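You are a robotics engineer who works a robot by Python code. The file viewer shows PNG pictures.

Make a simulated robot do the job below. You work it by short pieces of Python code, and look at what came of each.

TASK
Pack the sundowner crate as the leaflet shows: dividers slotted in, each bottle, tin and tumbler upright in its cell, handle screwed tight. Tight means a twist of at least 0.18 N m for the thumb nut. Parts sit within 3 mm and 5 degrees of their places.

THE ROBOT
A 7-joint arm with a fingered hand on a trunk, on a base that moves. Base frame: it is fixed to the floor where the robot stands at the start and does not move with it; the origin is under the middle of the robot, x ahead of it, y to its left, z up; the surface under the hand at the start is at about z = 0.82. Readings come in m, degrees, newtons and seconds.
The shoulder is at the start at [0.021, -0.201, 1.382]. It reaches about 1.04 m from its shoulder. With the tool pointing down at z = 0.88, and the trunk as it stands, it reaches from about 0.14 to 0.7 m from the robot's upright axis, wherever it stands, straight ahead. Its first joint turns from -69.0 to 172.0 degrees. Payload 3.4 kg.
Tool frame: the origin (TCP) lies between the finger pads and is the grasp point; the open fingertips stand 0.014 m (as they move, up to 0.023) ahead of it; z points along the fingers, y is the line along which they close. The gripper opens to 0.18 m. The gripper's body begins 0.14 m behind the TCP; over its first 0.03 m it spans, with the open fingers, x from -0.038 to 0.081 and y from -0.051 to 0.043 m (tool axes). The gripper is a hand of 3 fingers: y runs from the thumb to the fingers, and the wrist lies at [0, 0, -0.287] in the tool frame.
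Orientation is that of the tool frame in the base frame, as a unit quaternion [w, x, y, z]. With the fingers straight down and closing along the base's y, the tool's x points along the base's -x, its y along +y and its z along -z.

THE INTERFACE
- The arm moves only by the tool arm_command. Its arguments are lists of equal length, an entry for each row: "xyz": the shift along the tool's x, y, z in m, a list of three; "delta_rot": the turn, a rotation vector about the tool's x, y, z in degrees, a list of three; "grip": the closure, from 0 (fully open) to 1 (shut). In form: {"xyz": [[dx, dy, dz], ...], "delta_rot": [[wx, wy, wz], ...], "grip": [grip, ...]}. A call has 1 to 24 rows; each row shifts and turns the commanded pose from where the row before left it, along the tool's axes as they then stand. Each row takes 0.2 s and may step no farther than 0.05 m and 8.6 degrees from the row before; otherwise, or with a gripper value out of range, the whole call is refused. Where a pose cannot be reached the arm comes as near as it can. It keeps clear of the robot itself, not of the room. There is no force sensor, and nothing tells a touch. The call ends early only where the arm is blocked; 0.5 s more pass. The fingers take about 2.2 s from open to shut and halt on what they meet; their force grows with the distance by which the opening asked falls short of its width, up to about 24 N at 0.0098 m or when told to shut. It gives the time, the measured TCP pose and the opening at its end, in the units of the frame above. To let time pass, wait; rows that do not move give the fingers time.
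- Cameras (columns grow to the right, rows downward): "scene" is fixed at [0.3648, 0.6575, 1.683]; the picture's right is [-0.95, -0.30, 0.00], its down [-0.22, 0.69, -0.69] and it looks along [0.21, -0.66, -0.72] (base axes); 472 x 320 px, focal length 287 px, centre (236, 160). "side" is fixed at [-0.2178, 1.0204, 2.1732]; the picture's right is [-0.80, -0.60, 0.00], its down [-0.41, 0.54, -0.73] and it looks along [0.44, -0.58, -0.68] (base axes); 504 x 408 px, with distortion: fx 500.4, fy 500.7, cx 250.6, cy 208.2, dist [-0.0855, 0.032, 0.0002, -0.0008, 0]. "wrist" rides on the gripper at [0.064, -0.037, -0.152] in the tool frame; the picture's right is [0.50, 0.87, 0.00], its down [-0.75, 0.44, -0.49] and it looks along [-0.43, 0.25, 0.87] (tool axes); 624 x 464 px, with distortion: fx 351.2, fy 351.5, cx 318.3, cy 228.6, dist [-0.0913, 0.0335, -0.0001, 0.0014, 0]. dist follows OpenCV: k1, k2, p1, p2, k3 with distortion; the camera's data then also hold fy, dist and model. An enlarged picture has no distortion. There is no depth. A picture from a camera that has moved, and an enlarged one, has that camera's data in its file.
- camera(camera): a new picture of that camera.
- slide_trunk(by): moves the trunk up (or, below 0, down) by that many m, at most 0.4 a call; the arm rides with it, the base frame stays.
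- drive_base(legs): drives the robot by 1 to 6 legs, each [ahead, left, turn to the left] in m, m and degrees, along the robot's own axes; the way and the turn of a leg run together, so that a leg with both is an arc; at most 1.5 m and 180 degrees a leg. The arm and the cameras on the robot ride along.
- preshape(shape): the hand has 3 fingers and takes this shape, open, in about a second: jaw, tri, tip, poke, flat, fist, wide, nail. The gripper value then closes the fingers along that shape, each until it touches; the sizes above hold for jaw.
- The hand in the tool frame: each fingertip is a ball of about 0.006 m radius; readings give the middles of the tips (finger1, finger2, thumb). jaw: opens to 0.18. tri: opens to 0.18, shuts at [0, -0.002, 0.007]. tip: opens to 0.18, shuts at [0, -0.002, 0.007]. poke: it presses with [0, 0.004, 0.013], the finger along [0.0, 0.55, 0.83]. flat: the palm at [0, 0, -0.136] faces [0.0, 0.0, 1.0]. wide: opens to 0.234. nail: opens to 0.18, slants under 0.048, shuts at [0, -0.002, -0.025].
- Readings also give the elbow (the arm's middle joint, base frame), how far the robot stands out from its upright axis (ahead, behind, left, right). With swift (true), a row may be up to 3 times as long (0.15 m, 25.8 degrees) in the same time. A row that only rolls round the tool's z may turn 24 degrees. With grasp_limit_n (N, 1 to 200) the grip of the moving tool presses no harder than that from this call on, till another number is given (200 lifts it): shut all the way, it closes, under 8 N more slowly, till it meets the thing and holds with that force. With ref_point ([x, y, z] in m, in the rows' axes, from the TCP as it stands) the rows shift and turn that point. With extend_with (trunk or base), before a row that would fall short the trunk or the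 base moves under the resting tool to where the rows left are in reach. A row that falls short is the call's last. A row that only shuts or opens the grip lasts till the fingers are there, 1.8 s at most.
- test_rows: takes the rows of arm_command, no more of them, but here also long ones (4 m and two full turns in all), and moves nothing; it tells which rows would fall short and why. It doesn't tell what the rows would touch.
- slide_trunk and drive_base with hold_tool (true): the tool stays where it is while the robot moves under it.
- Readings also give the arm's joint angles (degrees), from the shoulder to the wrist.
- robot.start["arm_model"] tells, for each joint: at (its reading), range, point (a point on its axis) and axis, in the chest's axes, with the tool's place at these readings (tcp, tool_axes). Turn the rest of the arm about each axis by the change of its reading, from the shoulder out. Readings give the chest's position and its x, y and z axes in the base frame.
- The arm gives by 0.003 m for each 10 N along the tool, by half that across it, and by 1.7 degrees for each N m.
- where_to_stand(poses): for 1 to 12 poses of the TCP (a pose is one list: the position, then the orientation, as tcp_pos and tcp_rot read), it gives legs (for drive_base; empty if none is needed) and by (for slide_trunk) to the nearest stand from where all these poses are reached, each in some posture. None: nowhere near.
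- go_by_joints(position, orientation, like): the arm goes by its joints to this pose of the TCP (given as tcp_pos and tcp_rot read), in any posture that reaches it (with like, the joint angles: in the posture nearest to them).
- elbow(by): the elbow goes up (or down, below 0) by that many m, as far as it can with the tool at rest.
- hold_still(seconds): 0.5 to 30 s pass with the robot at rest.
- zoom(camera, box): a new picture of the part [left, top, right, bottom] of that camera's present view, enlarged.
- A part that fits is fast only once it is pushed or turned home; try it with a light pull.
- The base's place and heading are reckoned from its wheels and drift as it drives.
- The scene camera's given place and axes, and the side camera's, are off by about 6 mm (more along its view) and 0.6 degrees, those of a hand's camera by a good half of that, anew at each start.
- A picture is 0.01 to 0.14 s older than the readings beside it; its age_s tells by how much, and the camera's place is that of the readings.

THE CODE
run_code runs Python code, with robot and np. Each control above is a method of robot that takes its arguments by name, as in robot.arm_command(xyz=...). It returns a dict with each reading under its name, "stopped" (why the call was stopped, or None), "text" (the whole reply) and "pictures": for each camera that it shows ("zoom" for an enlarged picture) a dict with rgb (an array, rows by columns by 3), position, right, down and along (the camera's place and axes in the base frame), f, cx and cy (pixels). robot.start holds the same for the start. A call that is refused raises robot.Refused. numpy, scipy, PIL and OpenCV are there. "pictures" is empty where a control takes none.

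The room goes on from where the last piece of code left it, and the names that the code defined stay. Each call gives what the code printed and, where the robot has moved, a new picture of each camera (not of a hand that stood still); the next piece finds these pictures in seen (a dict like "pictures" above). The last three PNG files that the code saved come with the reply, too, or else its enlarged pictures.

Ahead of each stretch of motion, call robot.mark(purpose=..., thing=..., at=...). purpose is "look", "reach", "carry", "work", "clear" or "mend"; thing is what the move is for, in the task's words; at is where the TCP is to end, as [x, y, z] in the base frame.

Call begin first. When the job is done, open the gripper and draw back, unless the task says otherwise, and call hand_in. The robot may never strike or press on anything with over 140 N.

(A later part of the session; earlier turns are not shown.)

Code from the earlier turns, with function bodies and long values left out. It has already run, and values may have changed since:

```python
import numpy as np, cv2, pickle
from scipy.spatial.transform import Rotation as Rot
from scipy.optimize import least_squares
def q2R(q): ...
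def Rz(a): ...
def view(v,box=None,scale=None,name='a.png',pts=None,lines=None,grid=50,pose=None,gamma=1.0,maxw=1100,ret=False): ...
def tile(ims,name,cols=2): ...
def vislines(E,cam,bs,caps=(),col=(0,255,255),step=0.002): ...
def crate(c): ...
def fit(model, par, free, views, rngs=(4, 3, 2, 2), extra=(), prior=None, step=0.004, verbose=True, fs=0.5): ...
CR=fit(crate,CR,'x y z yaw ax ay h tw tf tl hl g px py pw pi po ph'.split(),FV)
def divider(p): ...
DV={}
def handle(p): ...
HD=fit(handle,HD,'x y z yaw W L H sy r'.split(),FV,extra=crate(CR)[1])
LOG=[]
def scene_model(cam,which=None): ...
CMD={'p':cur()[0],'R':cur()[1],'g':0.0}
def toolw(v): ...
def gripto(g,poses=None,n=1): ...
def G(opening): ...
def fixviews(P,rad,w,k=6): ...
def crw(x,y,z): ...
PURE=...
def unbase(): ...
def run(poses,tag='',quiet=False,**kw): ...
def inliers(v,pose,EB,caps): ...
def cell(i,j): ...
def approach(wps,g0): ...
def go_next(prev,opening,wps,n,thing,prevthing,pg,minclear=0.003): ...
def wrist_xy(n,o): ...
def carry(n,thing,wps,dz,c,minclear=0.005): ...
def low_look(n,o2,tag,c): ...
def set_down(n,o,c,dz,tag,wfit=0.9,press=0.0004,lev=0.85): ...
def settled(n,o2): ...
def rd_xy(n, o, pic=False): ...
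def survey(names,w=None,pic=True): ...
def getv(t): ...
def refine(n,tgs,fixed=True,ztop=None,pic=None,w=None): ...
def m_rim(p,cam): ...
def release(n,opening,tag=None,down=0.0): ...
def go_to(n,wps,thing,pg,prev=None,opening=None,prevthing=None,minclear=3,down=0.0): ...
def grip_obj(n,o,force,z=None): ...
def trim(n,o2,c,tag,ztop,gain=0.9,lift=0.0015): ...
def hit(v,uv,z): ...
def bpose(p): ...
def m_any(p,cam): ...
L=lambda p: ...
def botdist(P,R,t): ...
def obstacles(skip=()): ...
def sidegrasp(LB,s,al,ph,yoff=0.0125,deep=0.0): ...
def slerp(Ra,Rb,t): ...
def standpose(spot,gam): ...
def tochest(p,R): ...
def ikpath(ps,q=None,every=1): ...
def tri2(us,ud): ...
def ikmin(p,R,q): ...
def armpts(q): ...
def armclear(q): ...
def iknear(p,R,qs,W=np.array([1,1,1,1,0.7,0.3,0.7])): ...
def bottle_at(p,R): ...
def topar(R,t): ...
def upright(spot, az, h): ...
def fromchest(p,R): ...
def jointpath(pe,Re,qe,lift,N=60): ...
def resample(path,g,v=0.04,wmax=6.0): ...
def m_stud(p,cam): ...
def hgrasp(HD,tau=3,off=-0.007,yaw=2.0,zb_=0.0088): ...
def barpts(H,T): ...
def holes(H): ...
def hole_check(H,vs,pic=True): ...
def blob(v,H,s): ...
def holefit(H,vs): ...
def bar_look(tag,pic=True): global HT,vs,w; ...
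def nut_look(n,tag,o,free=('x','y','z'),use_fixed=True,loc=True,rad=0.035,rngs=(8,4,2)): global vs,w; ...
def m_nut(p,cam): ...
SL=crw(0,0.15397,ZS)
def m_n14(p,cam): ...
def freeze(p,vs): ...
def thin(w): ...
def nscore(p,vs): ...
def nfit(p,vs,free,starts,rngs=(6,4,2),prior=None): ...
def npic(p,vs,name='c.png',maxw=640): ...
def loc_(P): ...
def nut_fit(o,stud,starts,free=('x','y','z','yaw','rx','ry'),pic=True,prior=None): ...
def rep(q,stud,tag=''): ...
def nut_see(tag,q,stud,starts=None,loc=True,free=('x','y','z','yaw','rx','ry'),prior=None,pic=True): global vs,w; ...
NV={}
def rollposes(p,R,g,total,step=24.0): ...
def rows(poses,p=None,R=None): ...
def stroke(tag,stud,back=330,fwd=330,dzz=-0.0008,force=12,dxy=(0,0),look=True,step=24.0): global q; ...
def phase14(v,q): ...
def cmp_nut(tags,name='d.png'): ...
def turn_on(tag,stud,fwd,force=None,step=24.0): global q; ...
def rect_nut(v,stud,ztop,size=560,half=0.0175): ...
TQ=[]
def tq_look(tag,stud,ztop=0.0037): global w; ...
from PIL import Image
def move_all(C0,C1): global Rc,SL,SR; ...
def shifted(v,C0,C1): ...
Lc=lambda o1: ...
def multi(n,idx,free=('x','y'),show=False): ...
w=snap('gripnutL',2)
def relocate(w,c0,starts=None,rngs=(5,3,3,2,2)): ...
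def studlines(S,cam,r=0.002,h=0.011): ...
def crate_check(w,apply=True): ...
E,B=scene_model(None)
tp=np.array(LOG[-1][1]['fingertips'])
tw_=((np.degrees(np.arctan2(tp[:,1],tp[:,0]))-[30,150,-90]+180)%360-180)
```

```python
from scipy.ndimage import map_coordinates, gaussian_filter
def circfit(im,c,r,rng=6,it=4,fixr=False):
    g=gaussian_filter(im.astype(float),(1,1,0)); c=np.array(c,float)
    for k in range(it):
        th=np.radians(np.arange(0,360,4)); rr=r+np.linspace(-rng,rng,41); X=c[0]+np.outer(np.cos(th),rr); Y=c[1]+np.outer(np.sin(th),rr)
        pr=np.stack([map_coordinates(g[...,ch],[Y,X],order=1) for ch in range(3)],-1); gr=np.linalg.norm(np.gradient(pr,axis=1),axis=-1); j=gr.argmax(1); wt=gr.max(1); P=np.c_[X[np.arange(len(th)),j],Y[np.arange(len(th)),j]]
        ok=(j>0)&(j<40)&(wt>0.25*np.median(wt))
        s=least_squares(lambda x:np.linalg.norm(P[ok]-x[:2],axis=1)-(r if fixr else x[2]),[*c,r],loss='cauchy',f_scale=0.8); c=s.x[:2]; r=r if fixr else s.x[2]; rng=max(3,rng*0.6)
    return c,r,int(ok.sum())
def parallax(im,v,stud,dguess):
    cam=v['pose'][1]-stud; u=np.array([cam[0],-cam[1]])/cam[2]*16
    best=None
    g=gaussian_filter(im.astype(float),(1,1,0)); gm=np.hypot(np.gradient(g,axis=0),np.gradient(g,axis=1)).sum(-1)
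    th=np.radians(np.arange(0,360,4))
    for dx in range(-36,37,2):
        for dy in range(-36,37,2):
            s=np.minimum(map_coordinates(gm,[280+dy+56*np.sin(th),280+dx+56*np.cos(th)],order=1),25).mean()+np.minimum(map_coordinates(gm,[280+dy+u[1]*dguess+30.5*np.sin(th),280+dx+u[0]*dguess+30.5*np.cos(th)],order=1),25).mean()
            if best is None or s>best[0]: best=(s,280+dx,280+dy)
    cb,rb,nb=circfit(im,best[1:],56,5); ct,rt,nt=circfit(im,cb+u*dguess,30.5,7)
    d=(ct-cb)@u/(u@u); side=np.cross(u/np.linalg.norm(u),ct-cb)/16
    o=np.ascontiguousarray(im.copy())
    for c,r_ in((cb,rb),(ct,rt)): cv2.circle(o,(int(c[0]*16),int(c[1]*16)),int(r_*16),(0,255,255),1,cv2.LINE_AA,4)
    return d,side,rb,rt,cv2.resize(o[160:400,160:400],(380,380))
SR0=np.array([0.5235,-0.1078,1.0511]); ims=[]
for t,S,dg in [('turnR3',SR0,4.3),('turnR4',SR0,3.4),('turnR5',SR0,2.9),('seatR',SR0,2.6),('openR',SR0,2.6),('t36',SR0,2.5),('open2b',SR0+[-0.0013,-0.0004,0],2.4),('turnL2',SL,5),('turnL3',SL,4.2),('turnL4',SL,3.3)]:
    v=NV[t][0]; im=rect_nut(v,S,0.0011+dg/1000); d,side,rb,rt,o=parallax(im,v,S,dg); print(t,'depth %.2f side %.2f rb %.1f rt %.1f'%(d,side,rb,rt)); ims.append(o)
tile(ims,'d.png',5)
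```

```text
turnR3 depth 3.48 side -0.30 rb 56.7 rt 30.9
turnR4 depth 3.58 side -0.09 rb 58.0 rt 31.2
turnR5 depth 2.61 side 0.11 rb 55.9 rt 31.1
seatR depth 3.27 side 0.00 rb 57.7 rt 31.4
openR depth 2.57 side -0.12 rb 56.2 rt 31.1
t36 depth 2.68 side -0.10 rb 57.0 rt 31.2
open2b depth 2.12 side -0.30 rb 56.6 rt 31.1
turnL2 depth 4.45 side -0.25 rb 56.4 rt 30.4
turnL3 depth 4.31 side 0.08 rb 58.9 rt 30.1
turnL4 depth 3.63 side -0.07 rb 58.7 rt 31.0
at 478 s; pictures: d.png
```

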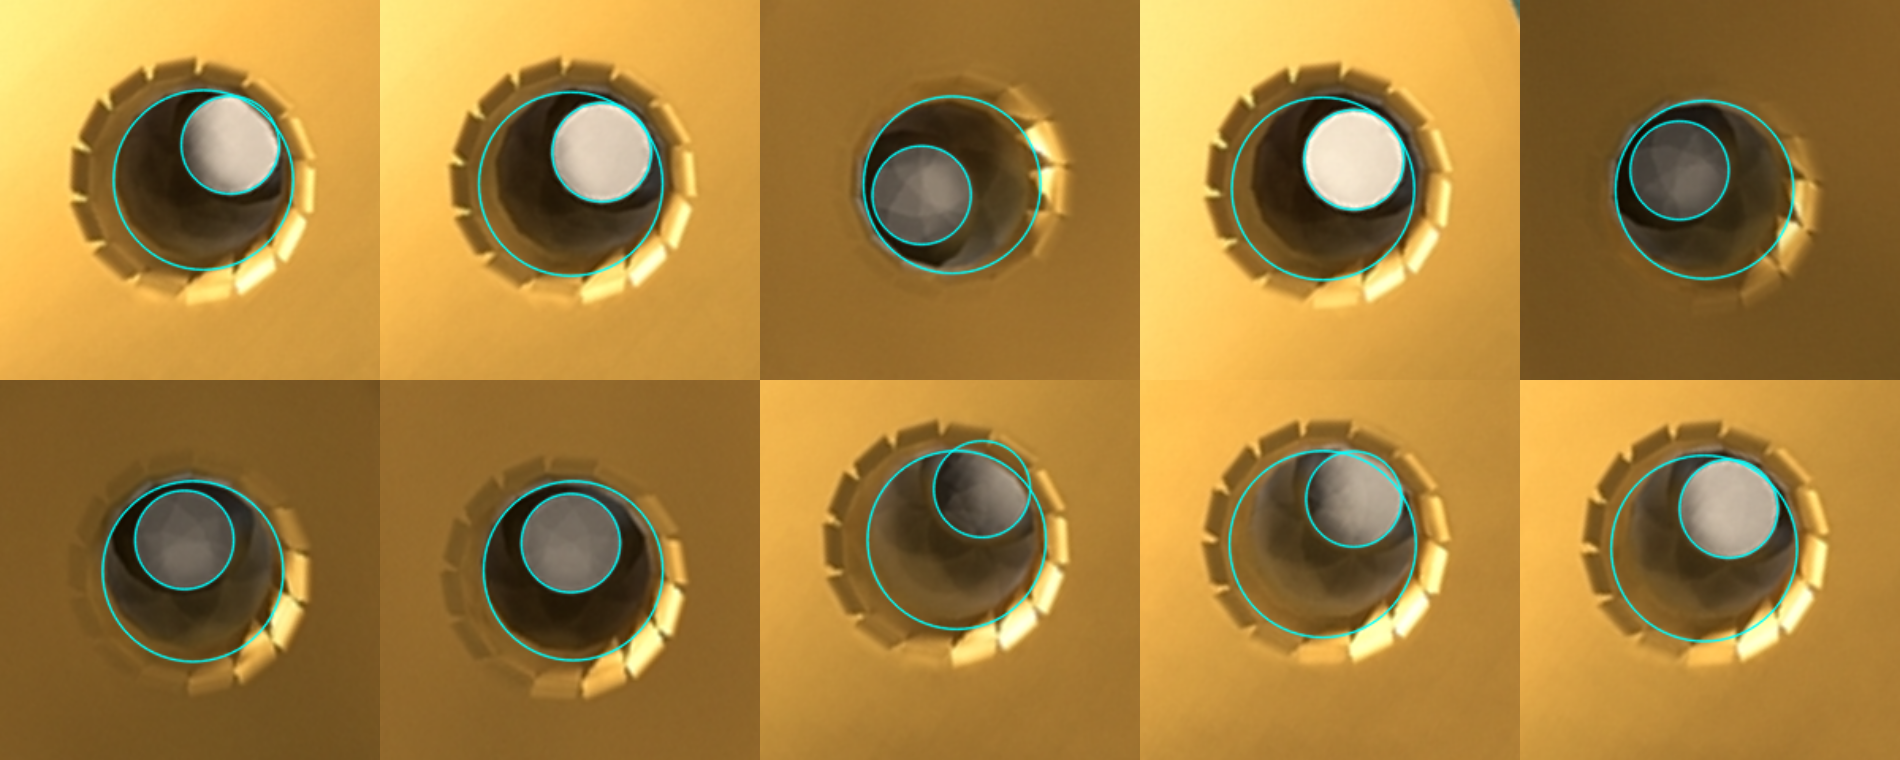

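```python
ims=[]; PX={}
def par2(t,S,dg,cb0=None):
    v=NV[t][0]; im=rect_nut(v,S,0.0011+dg/1000); cam=v['pose'][1]-S; u=np.array([cam[0],-cam[1]])/(cam[2]-0.003)*16
    g=gaussian_filter(im.astype(float),(1,1,0)); gm=np.hypot(np.gradient(g,axis=0),np.gradient(g,axis=1)).sum(-1); th=np.radians(np.arange(0,360,4)); best=None
    for dx in range(-36,37,1):
        for dy in range(-36,37,1):
            s=np.minimum(map_coordinates(gm,[280+dy+76*np.sin(th),280+dx+76*np.cos(th)],order=1),15).mean()
            if best is None or s>best[0]: best=(s,280+dx,280+dy)
    cb,rb,nb=circfit(im,best[1:],76,4); ct,rt,nt=circfit(im,cb+u*dg,31,7,fixr=True)
    d=(ct-cb)@u/(u@u); side=np.cross(u/np.linalg.norm(u),ct-cb)/16; o=np.ascontiguousarray(im.copy())
    for c,r_ in((cb,rb),(ct,rt)): cv2.circle(o,(int(c[0]*16),int(c[1]*16)),int(r_*16),(0,255,255),1,cv2.LINE_AA,4)
    print(t,'depth %.2f side %.2f rb %.1f'%(d,side,rb)); PX[t]=d; return cv2.resize(o[160:400,160:400],(380,380))
for t,S,dg in [('turnR2',SR0,4.9),('turnR3',SR0,4.0),('turnR4',SR0,3.2),('turnR5b',SR0,2.6),('seatR',SR0,2.6),('turnL1',SL,5.8),('turnL2',SL,4.9),('turnL3',SL,4.0),('turnL4',SL,3.2)]: ims.append(par2(t,S,dg))
tile(ims,'d.png',5)
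```

```text
turnR2 depth 5.10 side -0.02 rb 76.9
turnR3 depth 4.15 side -0.04 rb 76.8
turnR4 depth 3.20 side -0.02 rb 76.9
turnR5b depth 2.70 side -0.03 rb 76.9
seatR depth 2.70 side -0.03 rb 76.9
turnL1 depth 5.97 side 0.07 rb 76.7
turnL2 depth 5.12 side 0.06 rb 76.8
turnL3 depth 3.84 side 0.02 rb 76.8
turnL4 depth 3.20 side 0.02 rb 76.7
at 478 s; pictures: d.png
```

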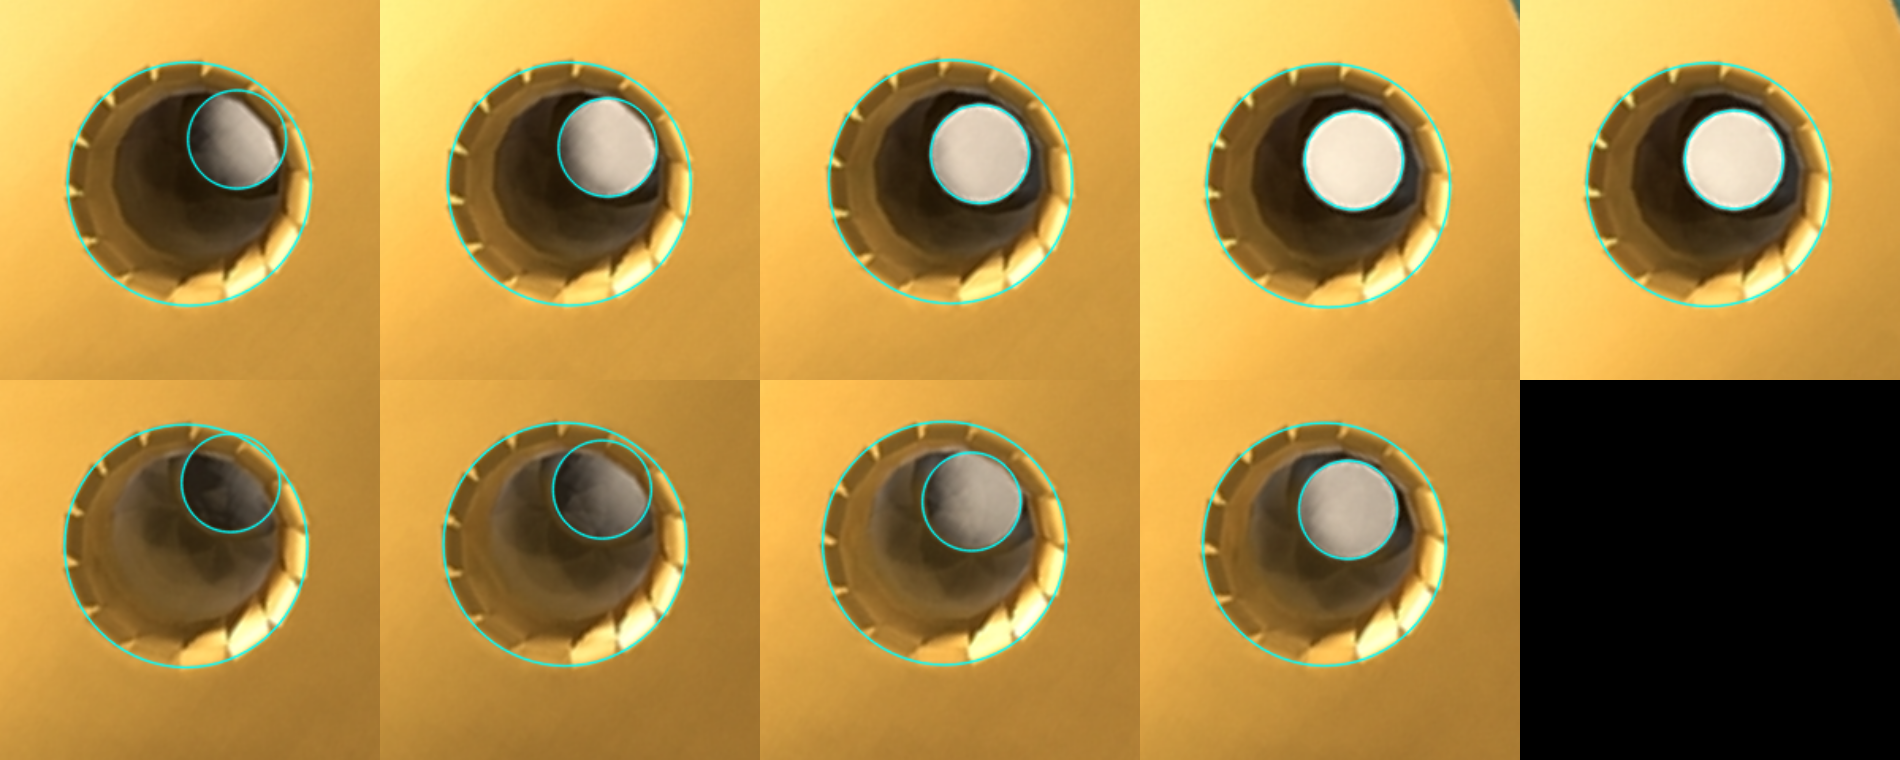

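```python
unbase(); p0=CMD['p'].copy(); R0_=CMD['R'].copy(); go=G(0.038)
ps=gripto(go)+rollposes(p0,R0_,go,-275); run(ps,'turnL5back',quiet=True); RB=ps[-1][1]
def lagr(): 
    r_=LOG[-1][1]; return round(float(np.degrees(Rot.from_matrix(q2R(r_['tcp_rot'])@r_['pure'][1].T).as_rotvec())[2]),2)
print('lag after back',lagr())
r=run([(p0,RB,1.0)]+rollposes(p0,RB,1.0,130),'turnL5',grasp_limit_n=12); ANG=130
tq_look('L130',SL); print('lag reading',lagr())
print([(t,round(float(np.degrees(Rot.from_matrix(q2R(r_['tcp_rot'])@r_['pure'][1].T).as_rotvec())[2]),2)) for t,r_ in LOG[-12:] if 'pure' in r_])
Image.fromarray(np.hstack([im for _,im in TQ[-1:]])).save('d.png')
```

```text
lag after back 0.49
t 485.3 tcp(world) [0.5188 0.1964 1.0573] yaw/tilt (-9.37, [0.34, -0.02]) open 0.0236 stopped None
  q [90.7, 11.5, -81.3, 92.8, 89.7, -98.9, 20.3] tips [[0.0159, 0.008, 0.0066], [-0.0147, 0.0085, 0.0071], [0.001, -0.0172, 0.0074]] chest z 1.284
  rows 8 read-commanded mm [-4.24 -1.77  1.73] deg [-0.02 -0.34 -0.37]
L130 score 0.78 yaw -9.35 lag deg [-0.13 -0.27 -0.35] J7 20.3 shift(tool) mm [ 1.8  -1.9   0.16] nut in tool [ 0.3 -0. ] lateral [-1. -0.  1.] tip z [6.6 7.1 7.4]
lag reading 0.17
[('hovernutL', 0.42), ('alignnutL', 0.42), ('onnutL', 0.42), ('turnL1', 0.35), ('turnL2back', 0.45), ('turnL2', 0.24), ('turnL3back', 0.45), ('turnL3', 0.35), ('turnL4back', 0.33), ('turnL4', 0.24), ('turnL5back', 0.49), ('turnL5', 0.17)]
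at 485 s; pictures: scene, wrist, side, d.png
```

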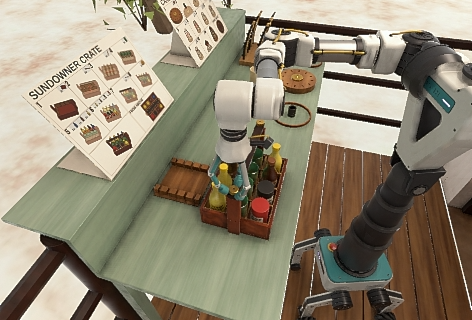

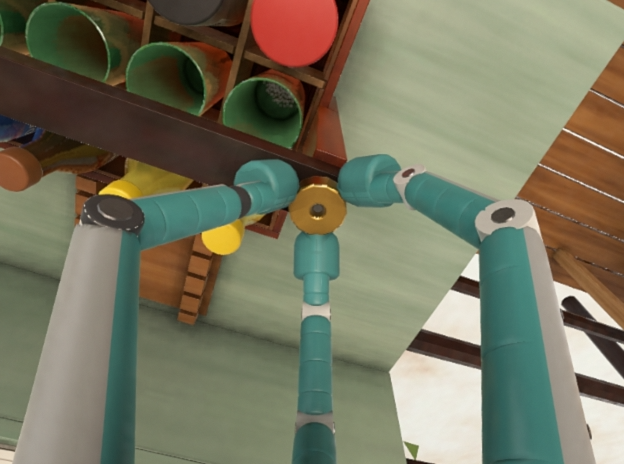

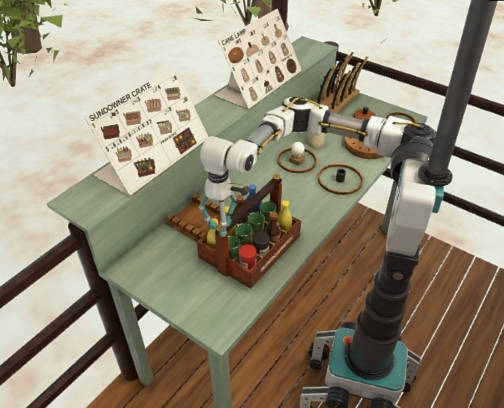

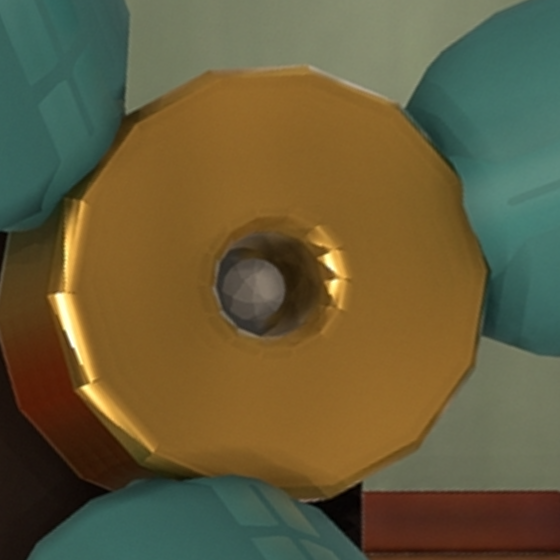

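```python
def phase(im):
    # angle of the 14-gon from the chamfer ring's and the rim's edges
    g=gaussian_filter(im.astype(float),(1.2,1.2,0)); gm=np.hypot(np.gradient(g,axis=0),np.gradient(g,axis=1)).sum(-1); th=np.radians(np.arange(0,360,2)); best=None
    for a in np.arange(0,360/14,1.0):
        rr=np.cos(np.pi/14)/np.cos((th-np.radians(a))%(2*np.pi/14)-np.pi/14)
        for R_ in(214,217,220):
            for dx in range(-24,25,3):
                for dy in range(-24,25,3):
                    s=np.minimum(map_coordinates(gm,[280+dy+R_*rr*np.sin(th),280+dx+R_*rr*np.cos(th)],order=1),20).mean()
                    if best is None or s>best[0]: best=(s,a,R_,dx,dy)
    return best
def step_to(a,tag=None,**kw):
    global ANG
    n=int(np.ceil((a-ANG)/8.0)); r=run([(p0,RB@Rz(ANG+(a-ANG)*(k+1)/n),1.0) for k in range(n)],'tightL%d'%a,quiet=True,**kw); ANG=a
    tq_look('L%d'%a,SL); print('   lag reading',lagr(),'open',r['opening'],'phase (clockwise)',np.round(phase(TQ[-1][1]),1))
    return float(np.degrees(Rot.from_matrix(toolw(w)[1]@PURE['R'].T).as_rotvec())[2])
print(np.round(phase(TQ[-1][1]),1))
lg=step_to(153,grasp_limit_n=20)
if lg<0.0: lg=step_to(169)
Image.fromarray(np.hstack([im for _,im in TQ[-3:]])).save('d.png')
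```

```text
[ 14.  22. 214.  -6.   0.]
L153 score 0.68 yaw -31.88 lag deg [ 0.12 -0.09  0.12] J7 42.9 shift(tool) mm [ 1.01 -3.24 -0.15] nut in tool [0.1 0.6] lateral [-1.2 -0.2  0. ] tip z [6.9 5.4 6.7]
   lag reading 0.42 open 0.0241 phase (clockwise) [ 13.1  19.  217.   -6.    9. ]
at 486 s; pictures: scene, wrist, side, d.png
```

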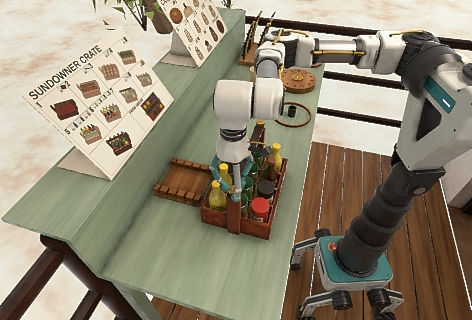

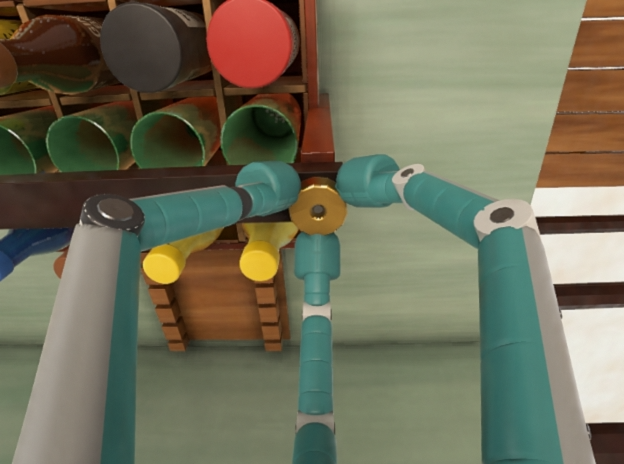

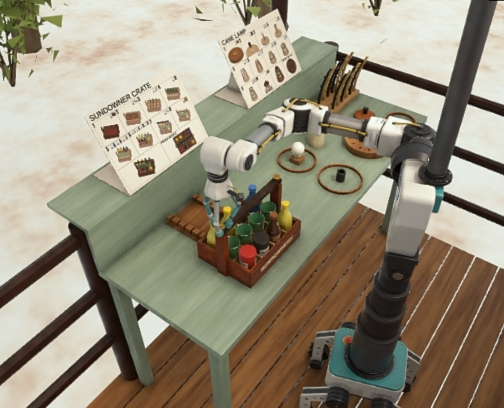

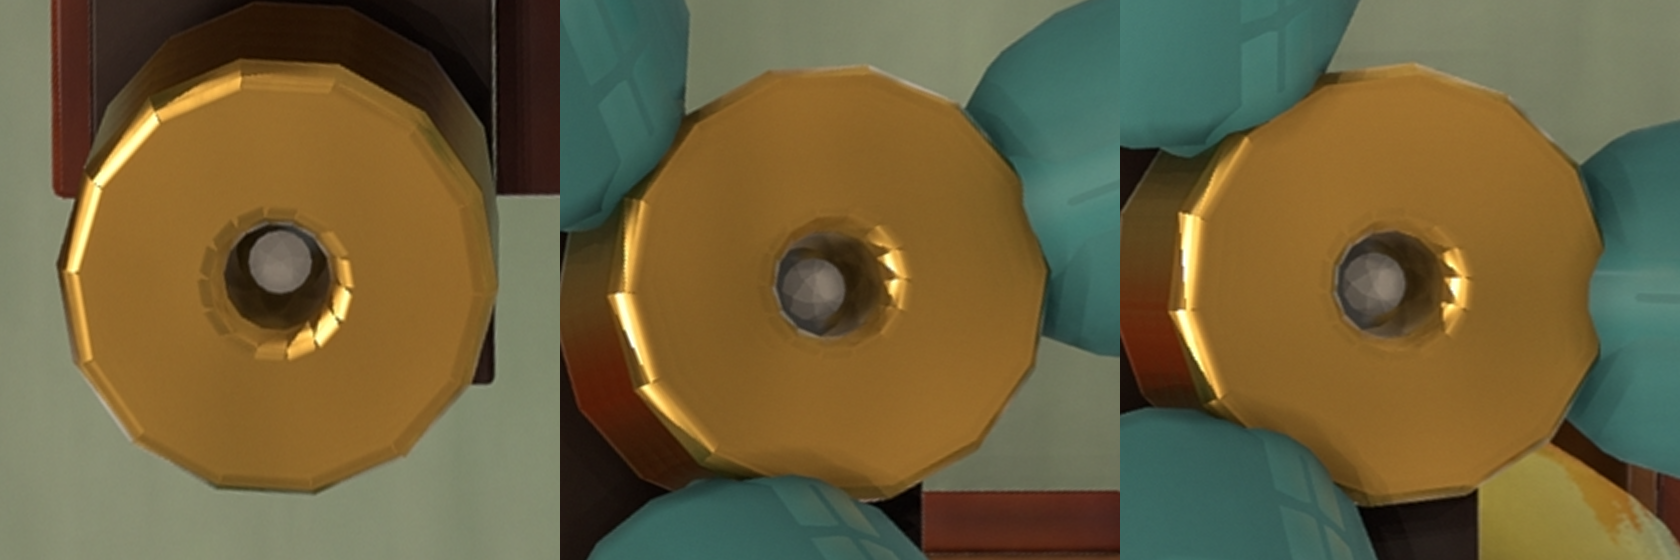

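```python
lg=step_to(168)
Image.fromarray(np.hstack([im for _,im in TQ[-3:]])).save('d.png')
```

```text
L168 score 0.68 yaw -46.79 lag deg [0.39 0.04 0.21] J7 57.9 shift(tool) mm [-0.3  -3.42  0.39] nut in tool [0.7 0.6] lateral [-1.2 -0.2  0. ] tip z [6.9 5.4 6.7]
   lag reading 0.59 open 0.0243 phase (clockwise) [ 12.9   8.  217.   -3.    3. ]
at 487 s; pictures: scene, wrist, side, d.png
```

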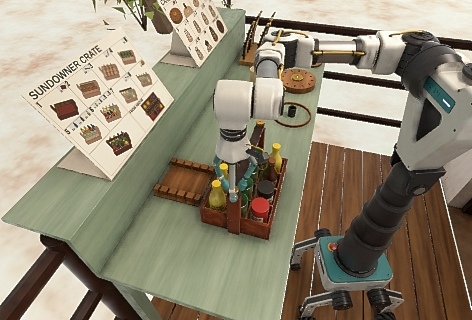

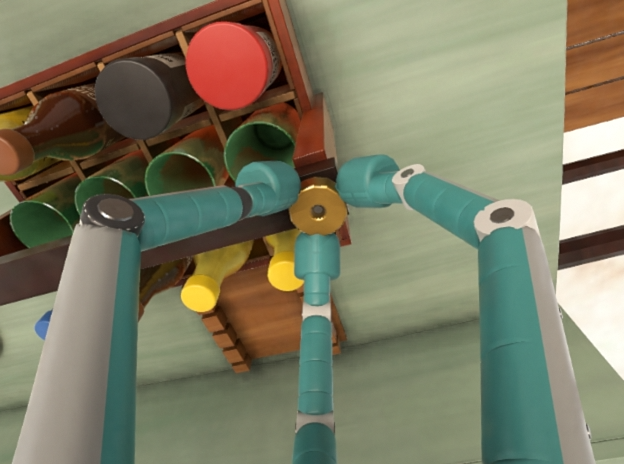

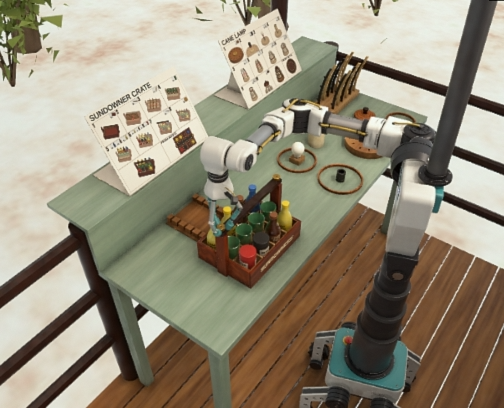

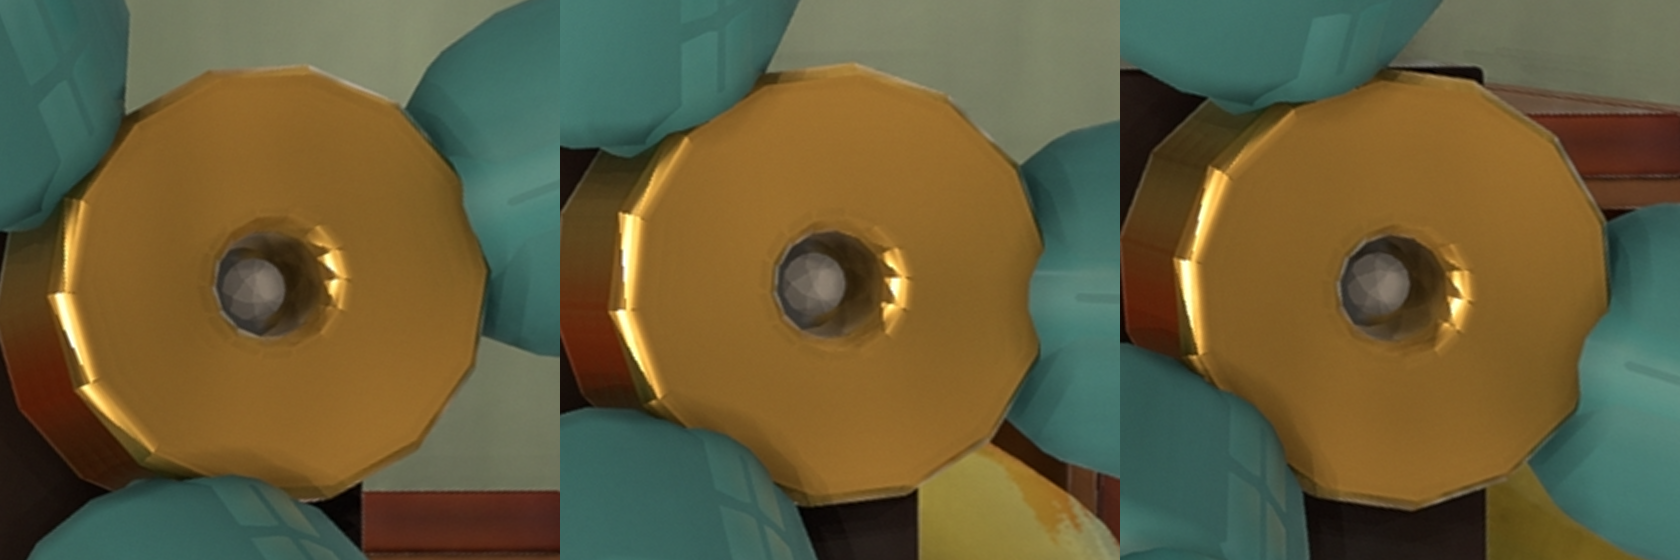

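```python
lg=step_to(182)
Image.fromarray(np.hstack([im for _,im in TQ[-3:]])).save('d.png')
```

```text
L182 score 0.65 yaw -61.05 lag deg [ 0.06 -0.11 -0.05] J7 72.1 shift(tool) mm [-0.68 -3.26  0.65] nut in tool [0.4 0.4] lateral [-1.2  0.8  0. ] tip z [6.9 5.6 6.7]
   lag reading 0.23 open 0.0244 phase (clockwise) [ 13.4  23.  214.   -6.    9. ]
at 488 s; pictures: scene, wrist, side, d.png
```

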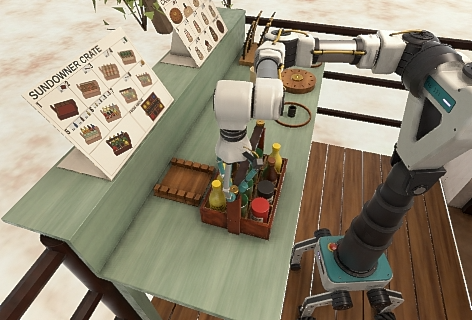

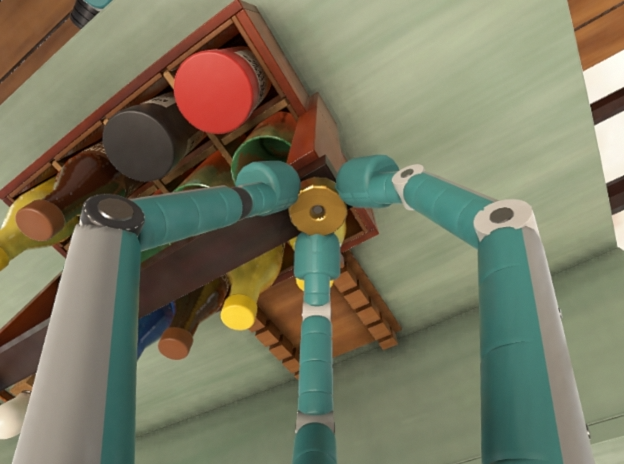

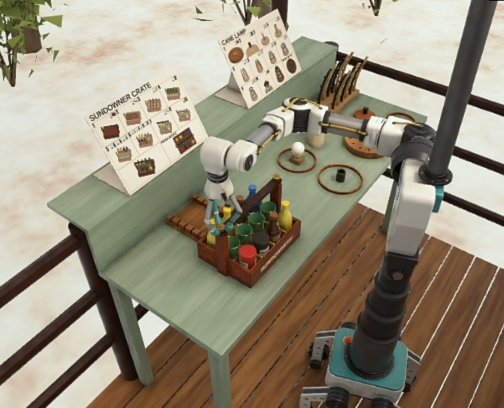

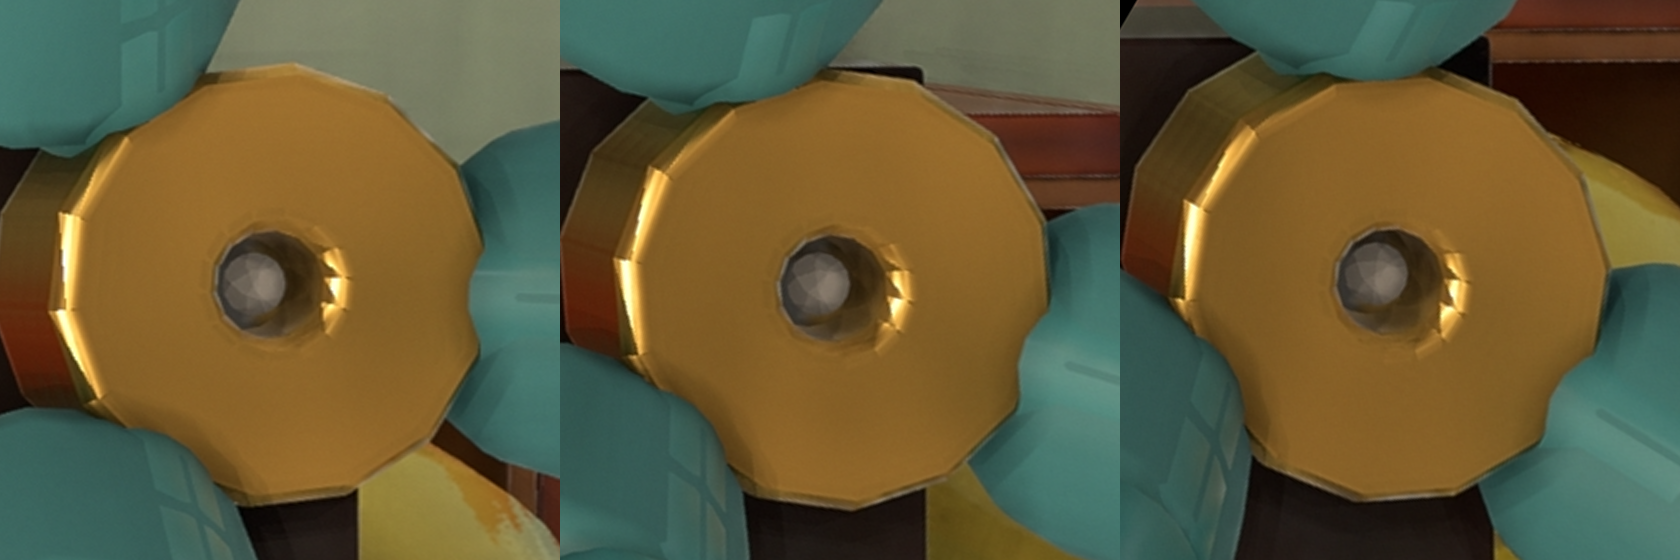

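```python
def latd():
    tp=np.array(LOG[-1][1]['fingertips'])*1000; return tp[0]@[-0.5,0.866,0],tp[1]@[-0.5,-0.866,0]
for a in(197,212,227):
    lg=step_to(a); l1,l2=latd()
    if lg>0.4 or l1<-3 or l2<-2: break
Image.fromarray(np.hstack([im for _,im in TQ[-3:]])).save('d.png')
```

```text
L197 score 0.70 yaw -76.01 lag deg [ 0.18 -0.15 -0.01] J7 87.0 shift(tool) mm [-1.48 -3.2   0.63] nut in tool [0.5 0.5] lateral [-1.2  0.1  0. ] tip z [6.9 7.2 6.7]
   lag reading 0.38 open 0.0238 phase (clockwise) [ 13.3  11.  214.   -9.    9. ]
L212 score 0.69 yaw -90.83 lag deg [ 0.09 -0.52  0.17] J7 101.9 shift(tool) mm [-1.79 -2.84 -0.14] nut in tool [0.2 0.5] lateral [-1.2  0.5  0. ] tip z [6.9 5.5 6.7]
   lag reading 0.51 open 0.0246 phase (clockwise) [ 12.5   0.  214.   -9.    6. ]
L227 score 0.68 yaw -105.96 lag deg [ 0.15 -0.18  0.04] J7 117.0 shift(tool) mm [-2.54 -2.06  0.18] nut in tool [0.4 0.2] lateral [-1.2 -0.9  0. ] tip z [6.9 5.4 6.7]
   lag reading 0.47 open 0.0242 phase (clockwise) [ 12.7  11.  214.   -3.    6. ]
at 491 s; pictures: scene, wrist, side, d.png
```

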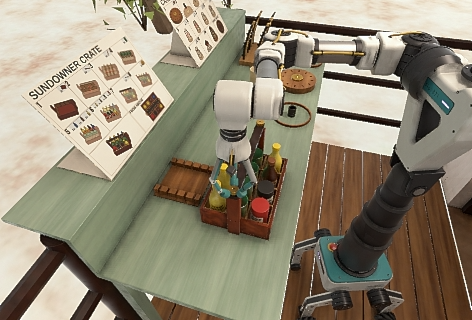

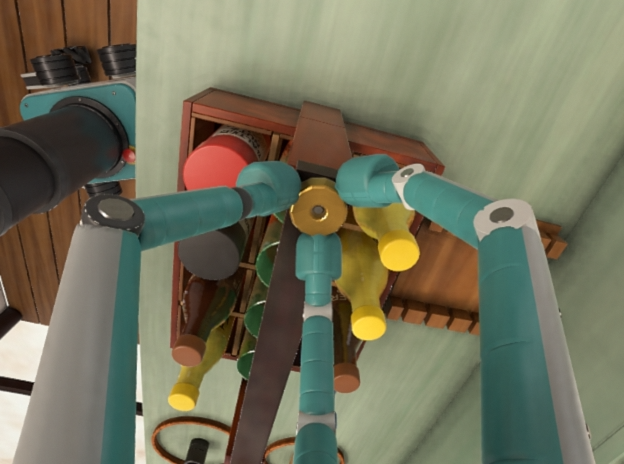

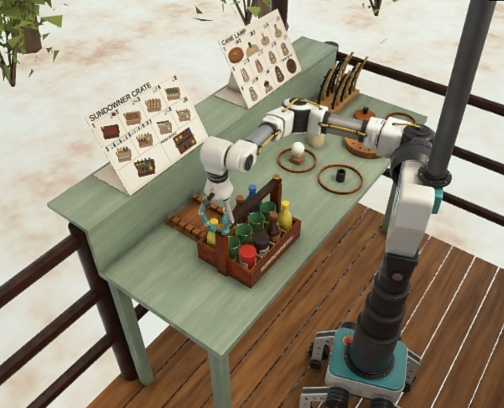

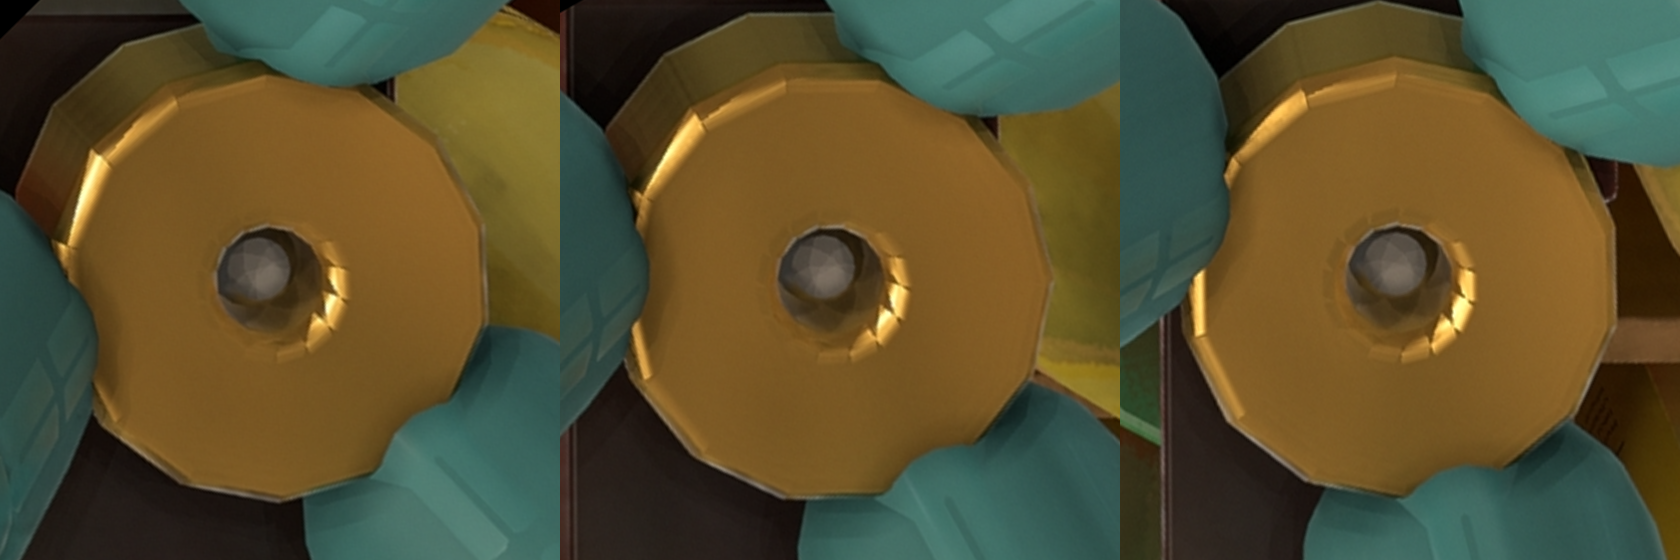

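```python
def par3(t,S,dg=2.5):
    v=NV[t][0]; im=rect_nut(v,S,0.0036); cam=v['pose'][1]-S; u=np.array([cam[0],-cam[1]])/(cam[2]-0.003)*16; un=u/np.linalg.norm(u)
    g=gaussian_filter(im.astype(float),(1,1,0)); gm=np.hypot(np.gradient(g,axis=0),np.gradient(g,axis=1)).sum(-1); th=np.radians(np.arange(0,360,4)); best=None
    for dx in range(-30,31,1):
        for dy in range(-30,31,1):
            s=np.minimum(map_coordinates(gm,[280+dy+u[1]*dg+31*np.sin(th),280+dx+u[0]*dg+31*np.cos(th)],order=1),25).mean()
            if best is None or s>best[0]: best=(s,280+dx,280+dy)
    ct,rt,nt=circfit(im,np.array(best[1:])+u*dg,31,4,fixr=True)
    # near edge of the bore (the side toward the camera), as a 14-gon's mean radius 55
    a0=np.arctan2(un[1],un[0]); aa=a0+np.radians(np.arange(-60,61,2)); sc=[]
    ds=np.arange(1.5,4.0,0.02)
    for d in ds:
        c=ct-u*d; sc.append(map_coordinates(gm,[c[1]+55*np.sin(aa),c[0]+55*np.cos(aa)],order=1).mean())
    d=ds[int(np.argmax(sc))]; o=np.ascontiguousarray(im.copy())
    o=(255*(o/255.)**0.7).astype(np.uint8)
    print(t,'depth %.2f'%d); return cv2.resize(o[int(ct[1])-80:int(ct[1])+110,int(ct[0])-85:int(ct[0])+105],(380,380),interpolation=cv2.INTER_CUBIC)
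ims=[par3(t,S) for t,S in [('turnR5',SR0),('t0',SR0),('t17',SR0),('t36',SR0),('open2b',SR0+[-0.0013,-0.0004,0]),('L130',SL),('L197',SL),('L212',SL),('L227',SL)]]
tile(ims,'d.png',5)
ims=[view(getv(t),[430,300,900,620],ret=True,grid=50,maxw=630) for t in('t0','t17','t36','L153','L212','L227')]
tile(ims,'e.png',3)
```

```text
turnR5 depth 2.44
t0 depth 2.34
t17 depth 2.32
t36 depth 2.34
open2b depth 2.34
L130 depth 2.38
L197 depth 2.32
L212 depth 2.30
L227 depth 2.30
at 491 s; pictures: d.png, e.png
```

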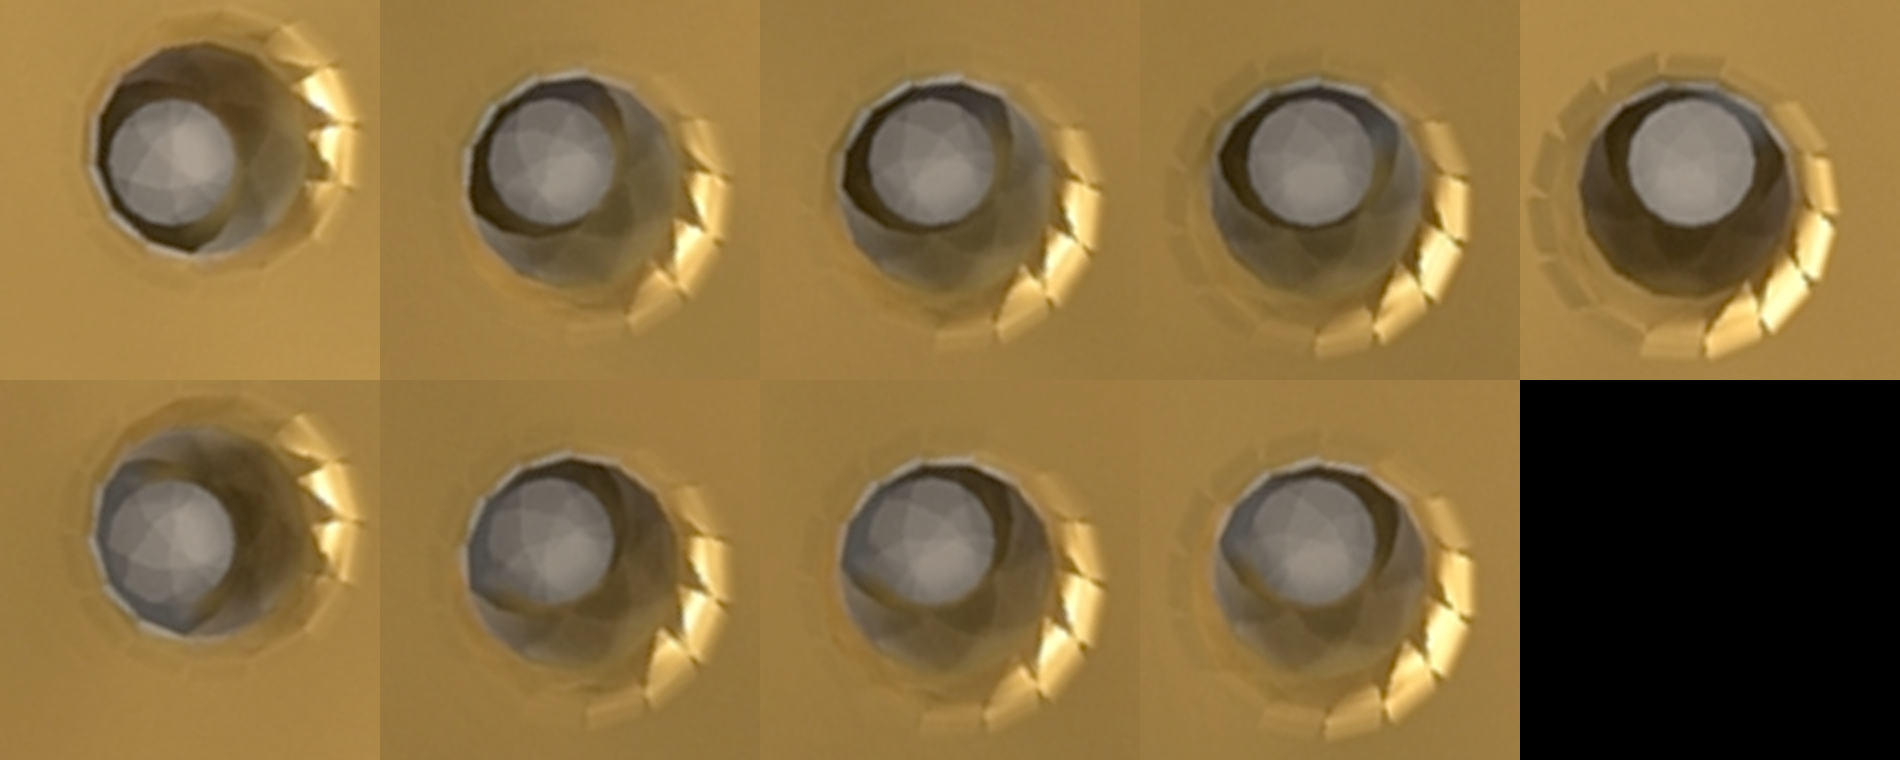

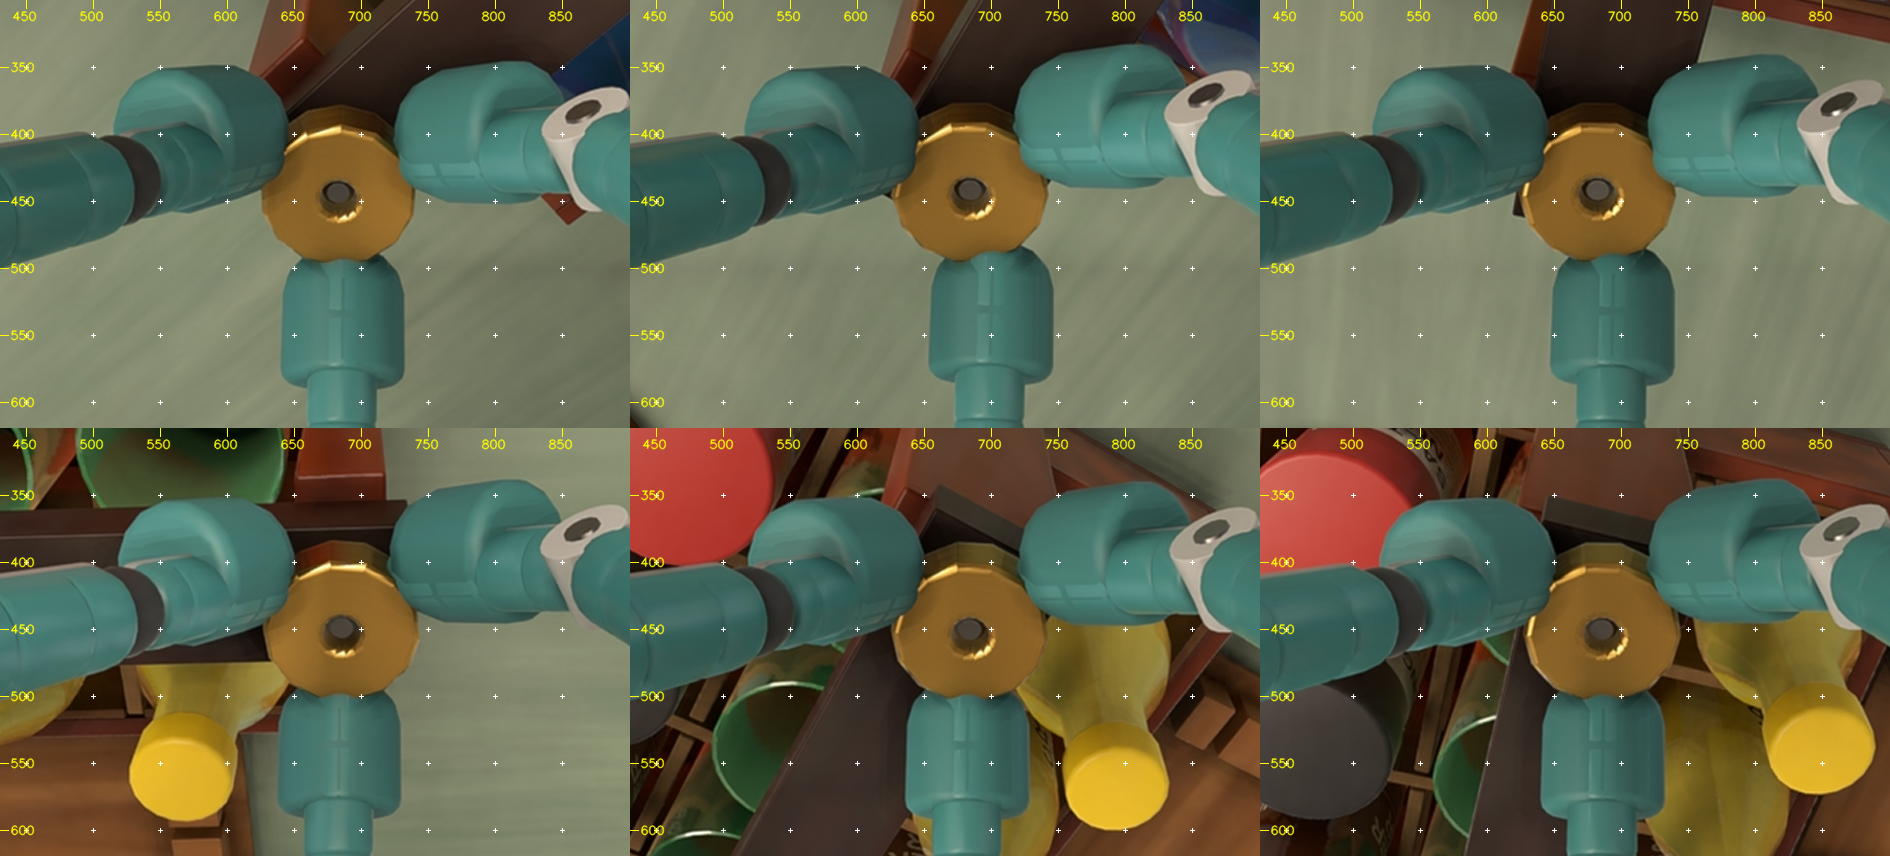

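```python
for a in(243,259,274):
    lg=step_to(a); l1,l2=latd()
    if lg>0.45 or l1<-3.5 or l2<-3: break
Image.fromarray(np.hstack([im for _,im in TQ[-3:]])).save('d.png')
```

```text
L243 score 0.72 yaw -121.84 lag deg [ 0.01 -0.16  0.16] J7 132.9 shift(tool) mm [-3.99 -0.22  0.54] nut in tool [ 1.4 -0.9] lateral [ 6.4 -2.1  0. ] tip z [5.7 6.5 5.6]
   lag reading 0.67 open 0.0243 phase (clockwise) [ 11.6  21.  220.    0.  -12. ]
L259 score 0.70 yaw -137.46 lag deg [-0.2  -0.39  0.54] J7 148.5 shift(tool) mm [-4.65  1.42  0.3 ] nut in tool [ 1.9 -1.8] lateral [ 0.9 -3.5  0.2] tip z [7.2 5.2 7.1]
   lag reading 0.96 open 0.0244 phase (clockwise) [ 12.6  25.  220.    0.  -15. ]
at 493 s; pictures: scene, wrist, side, d.png
```

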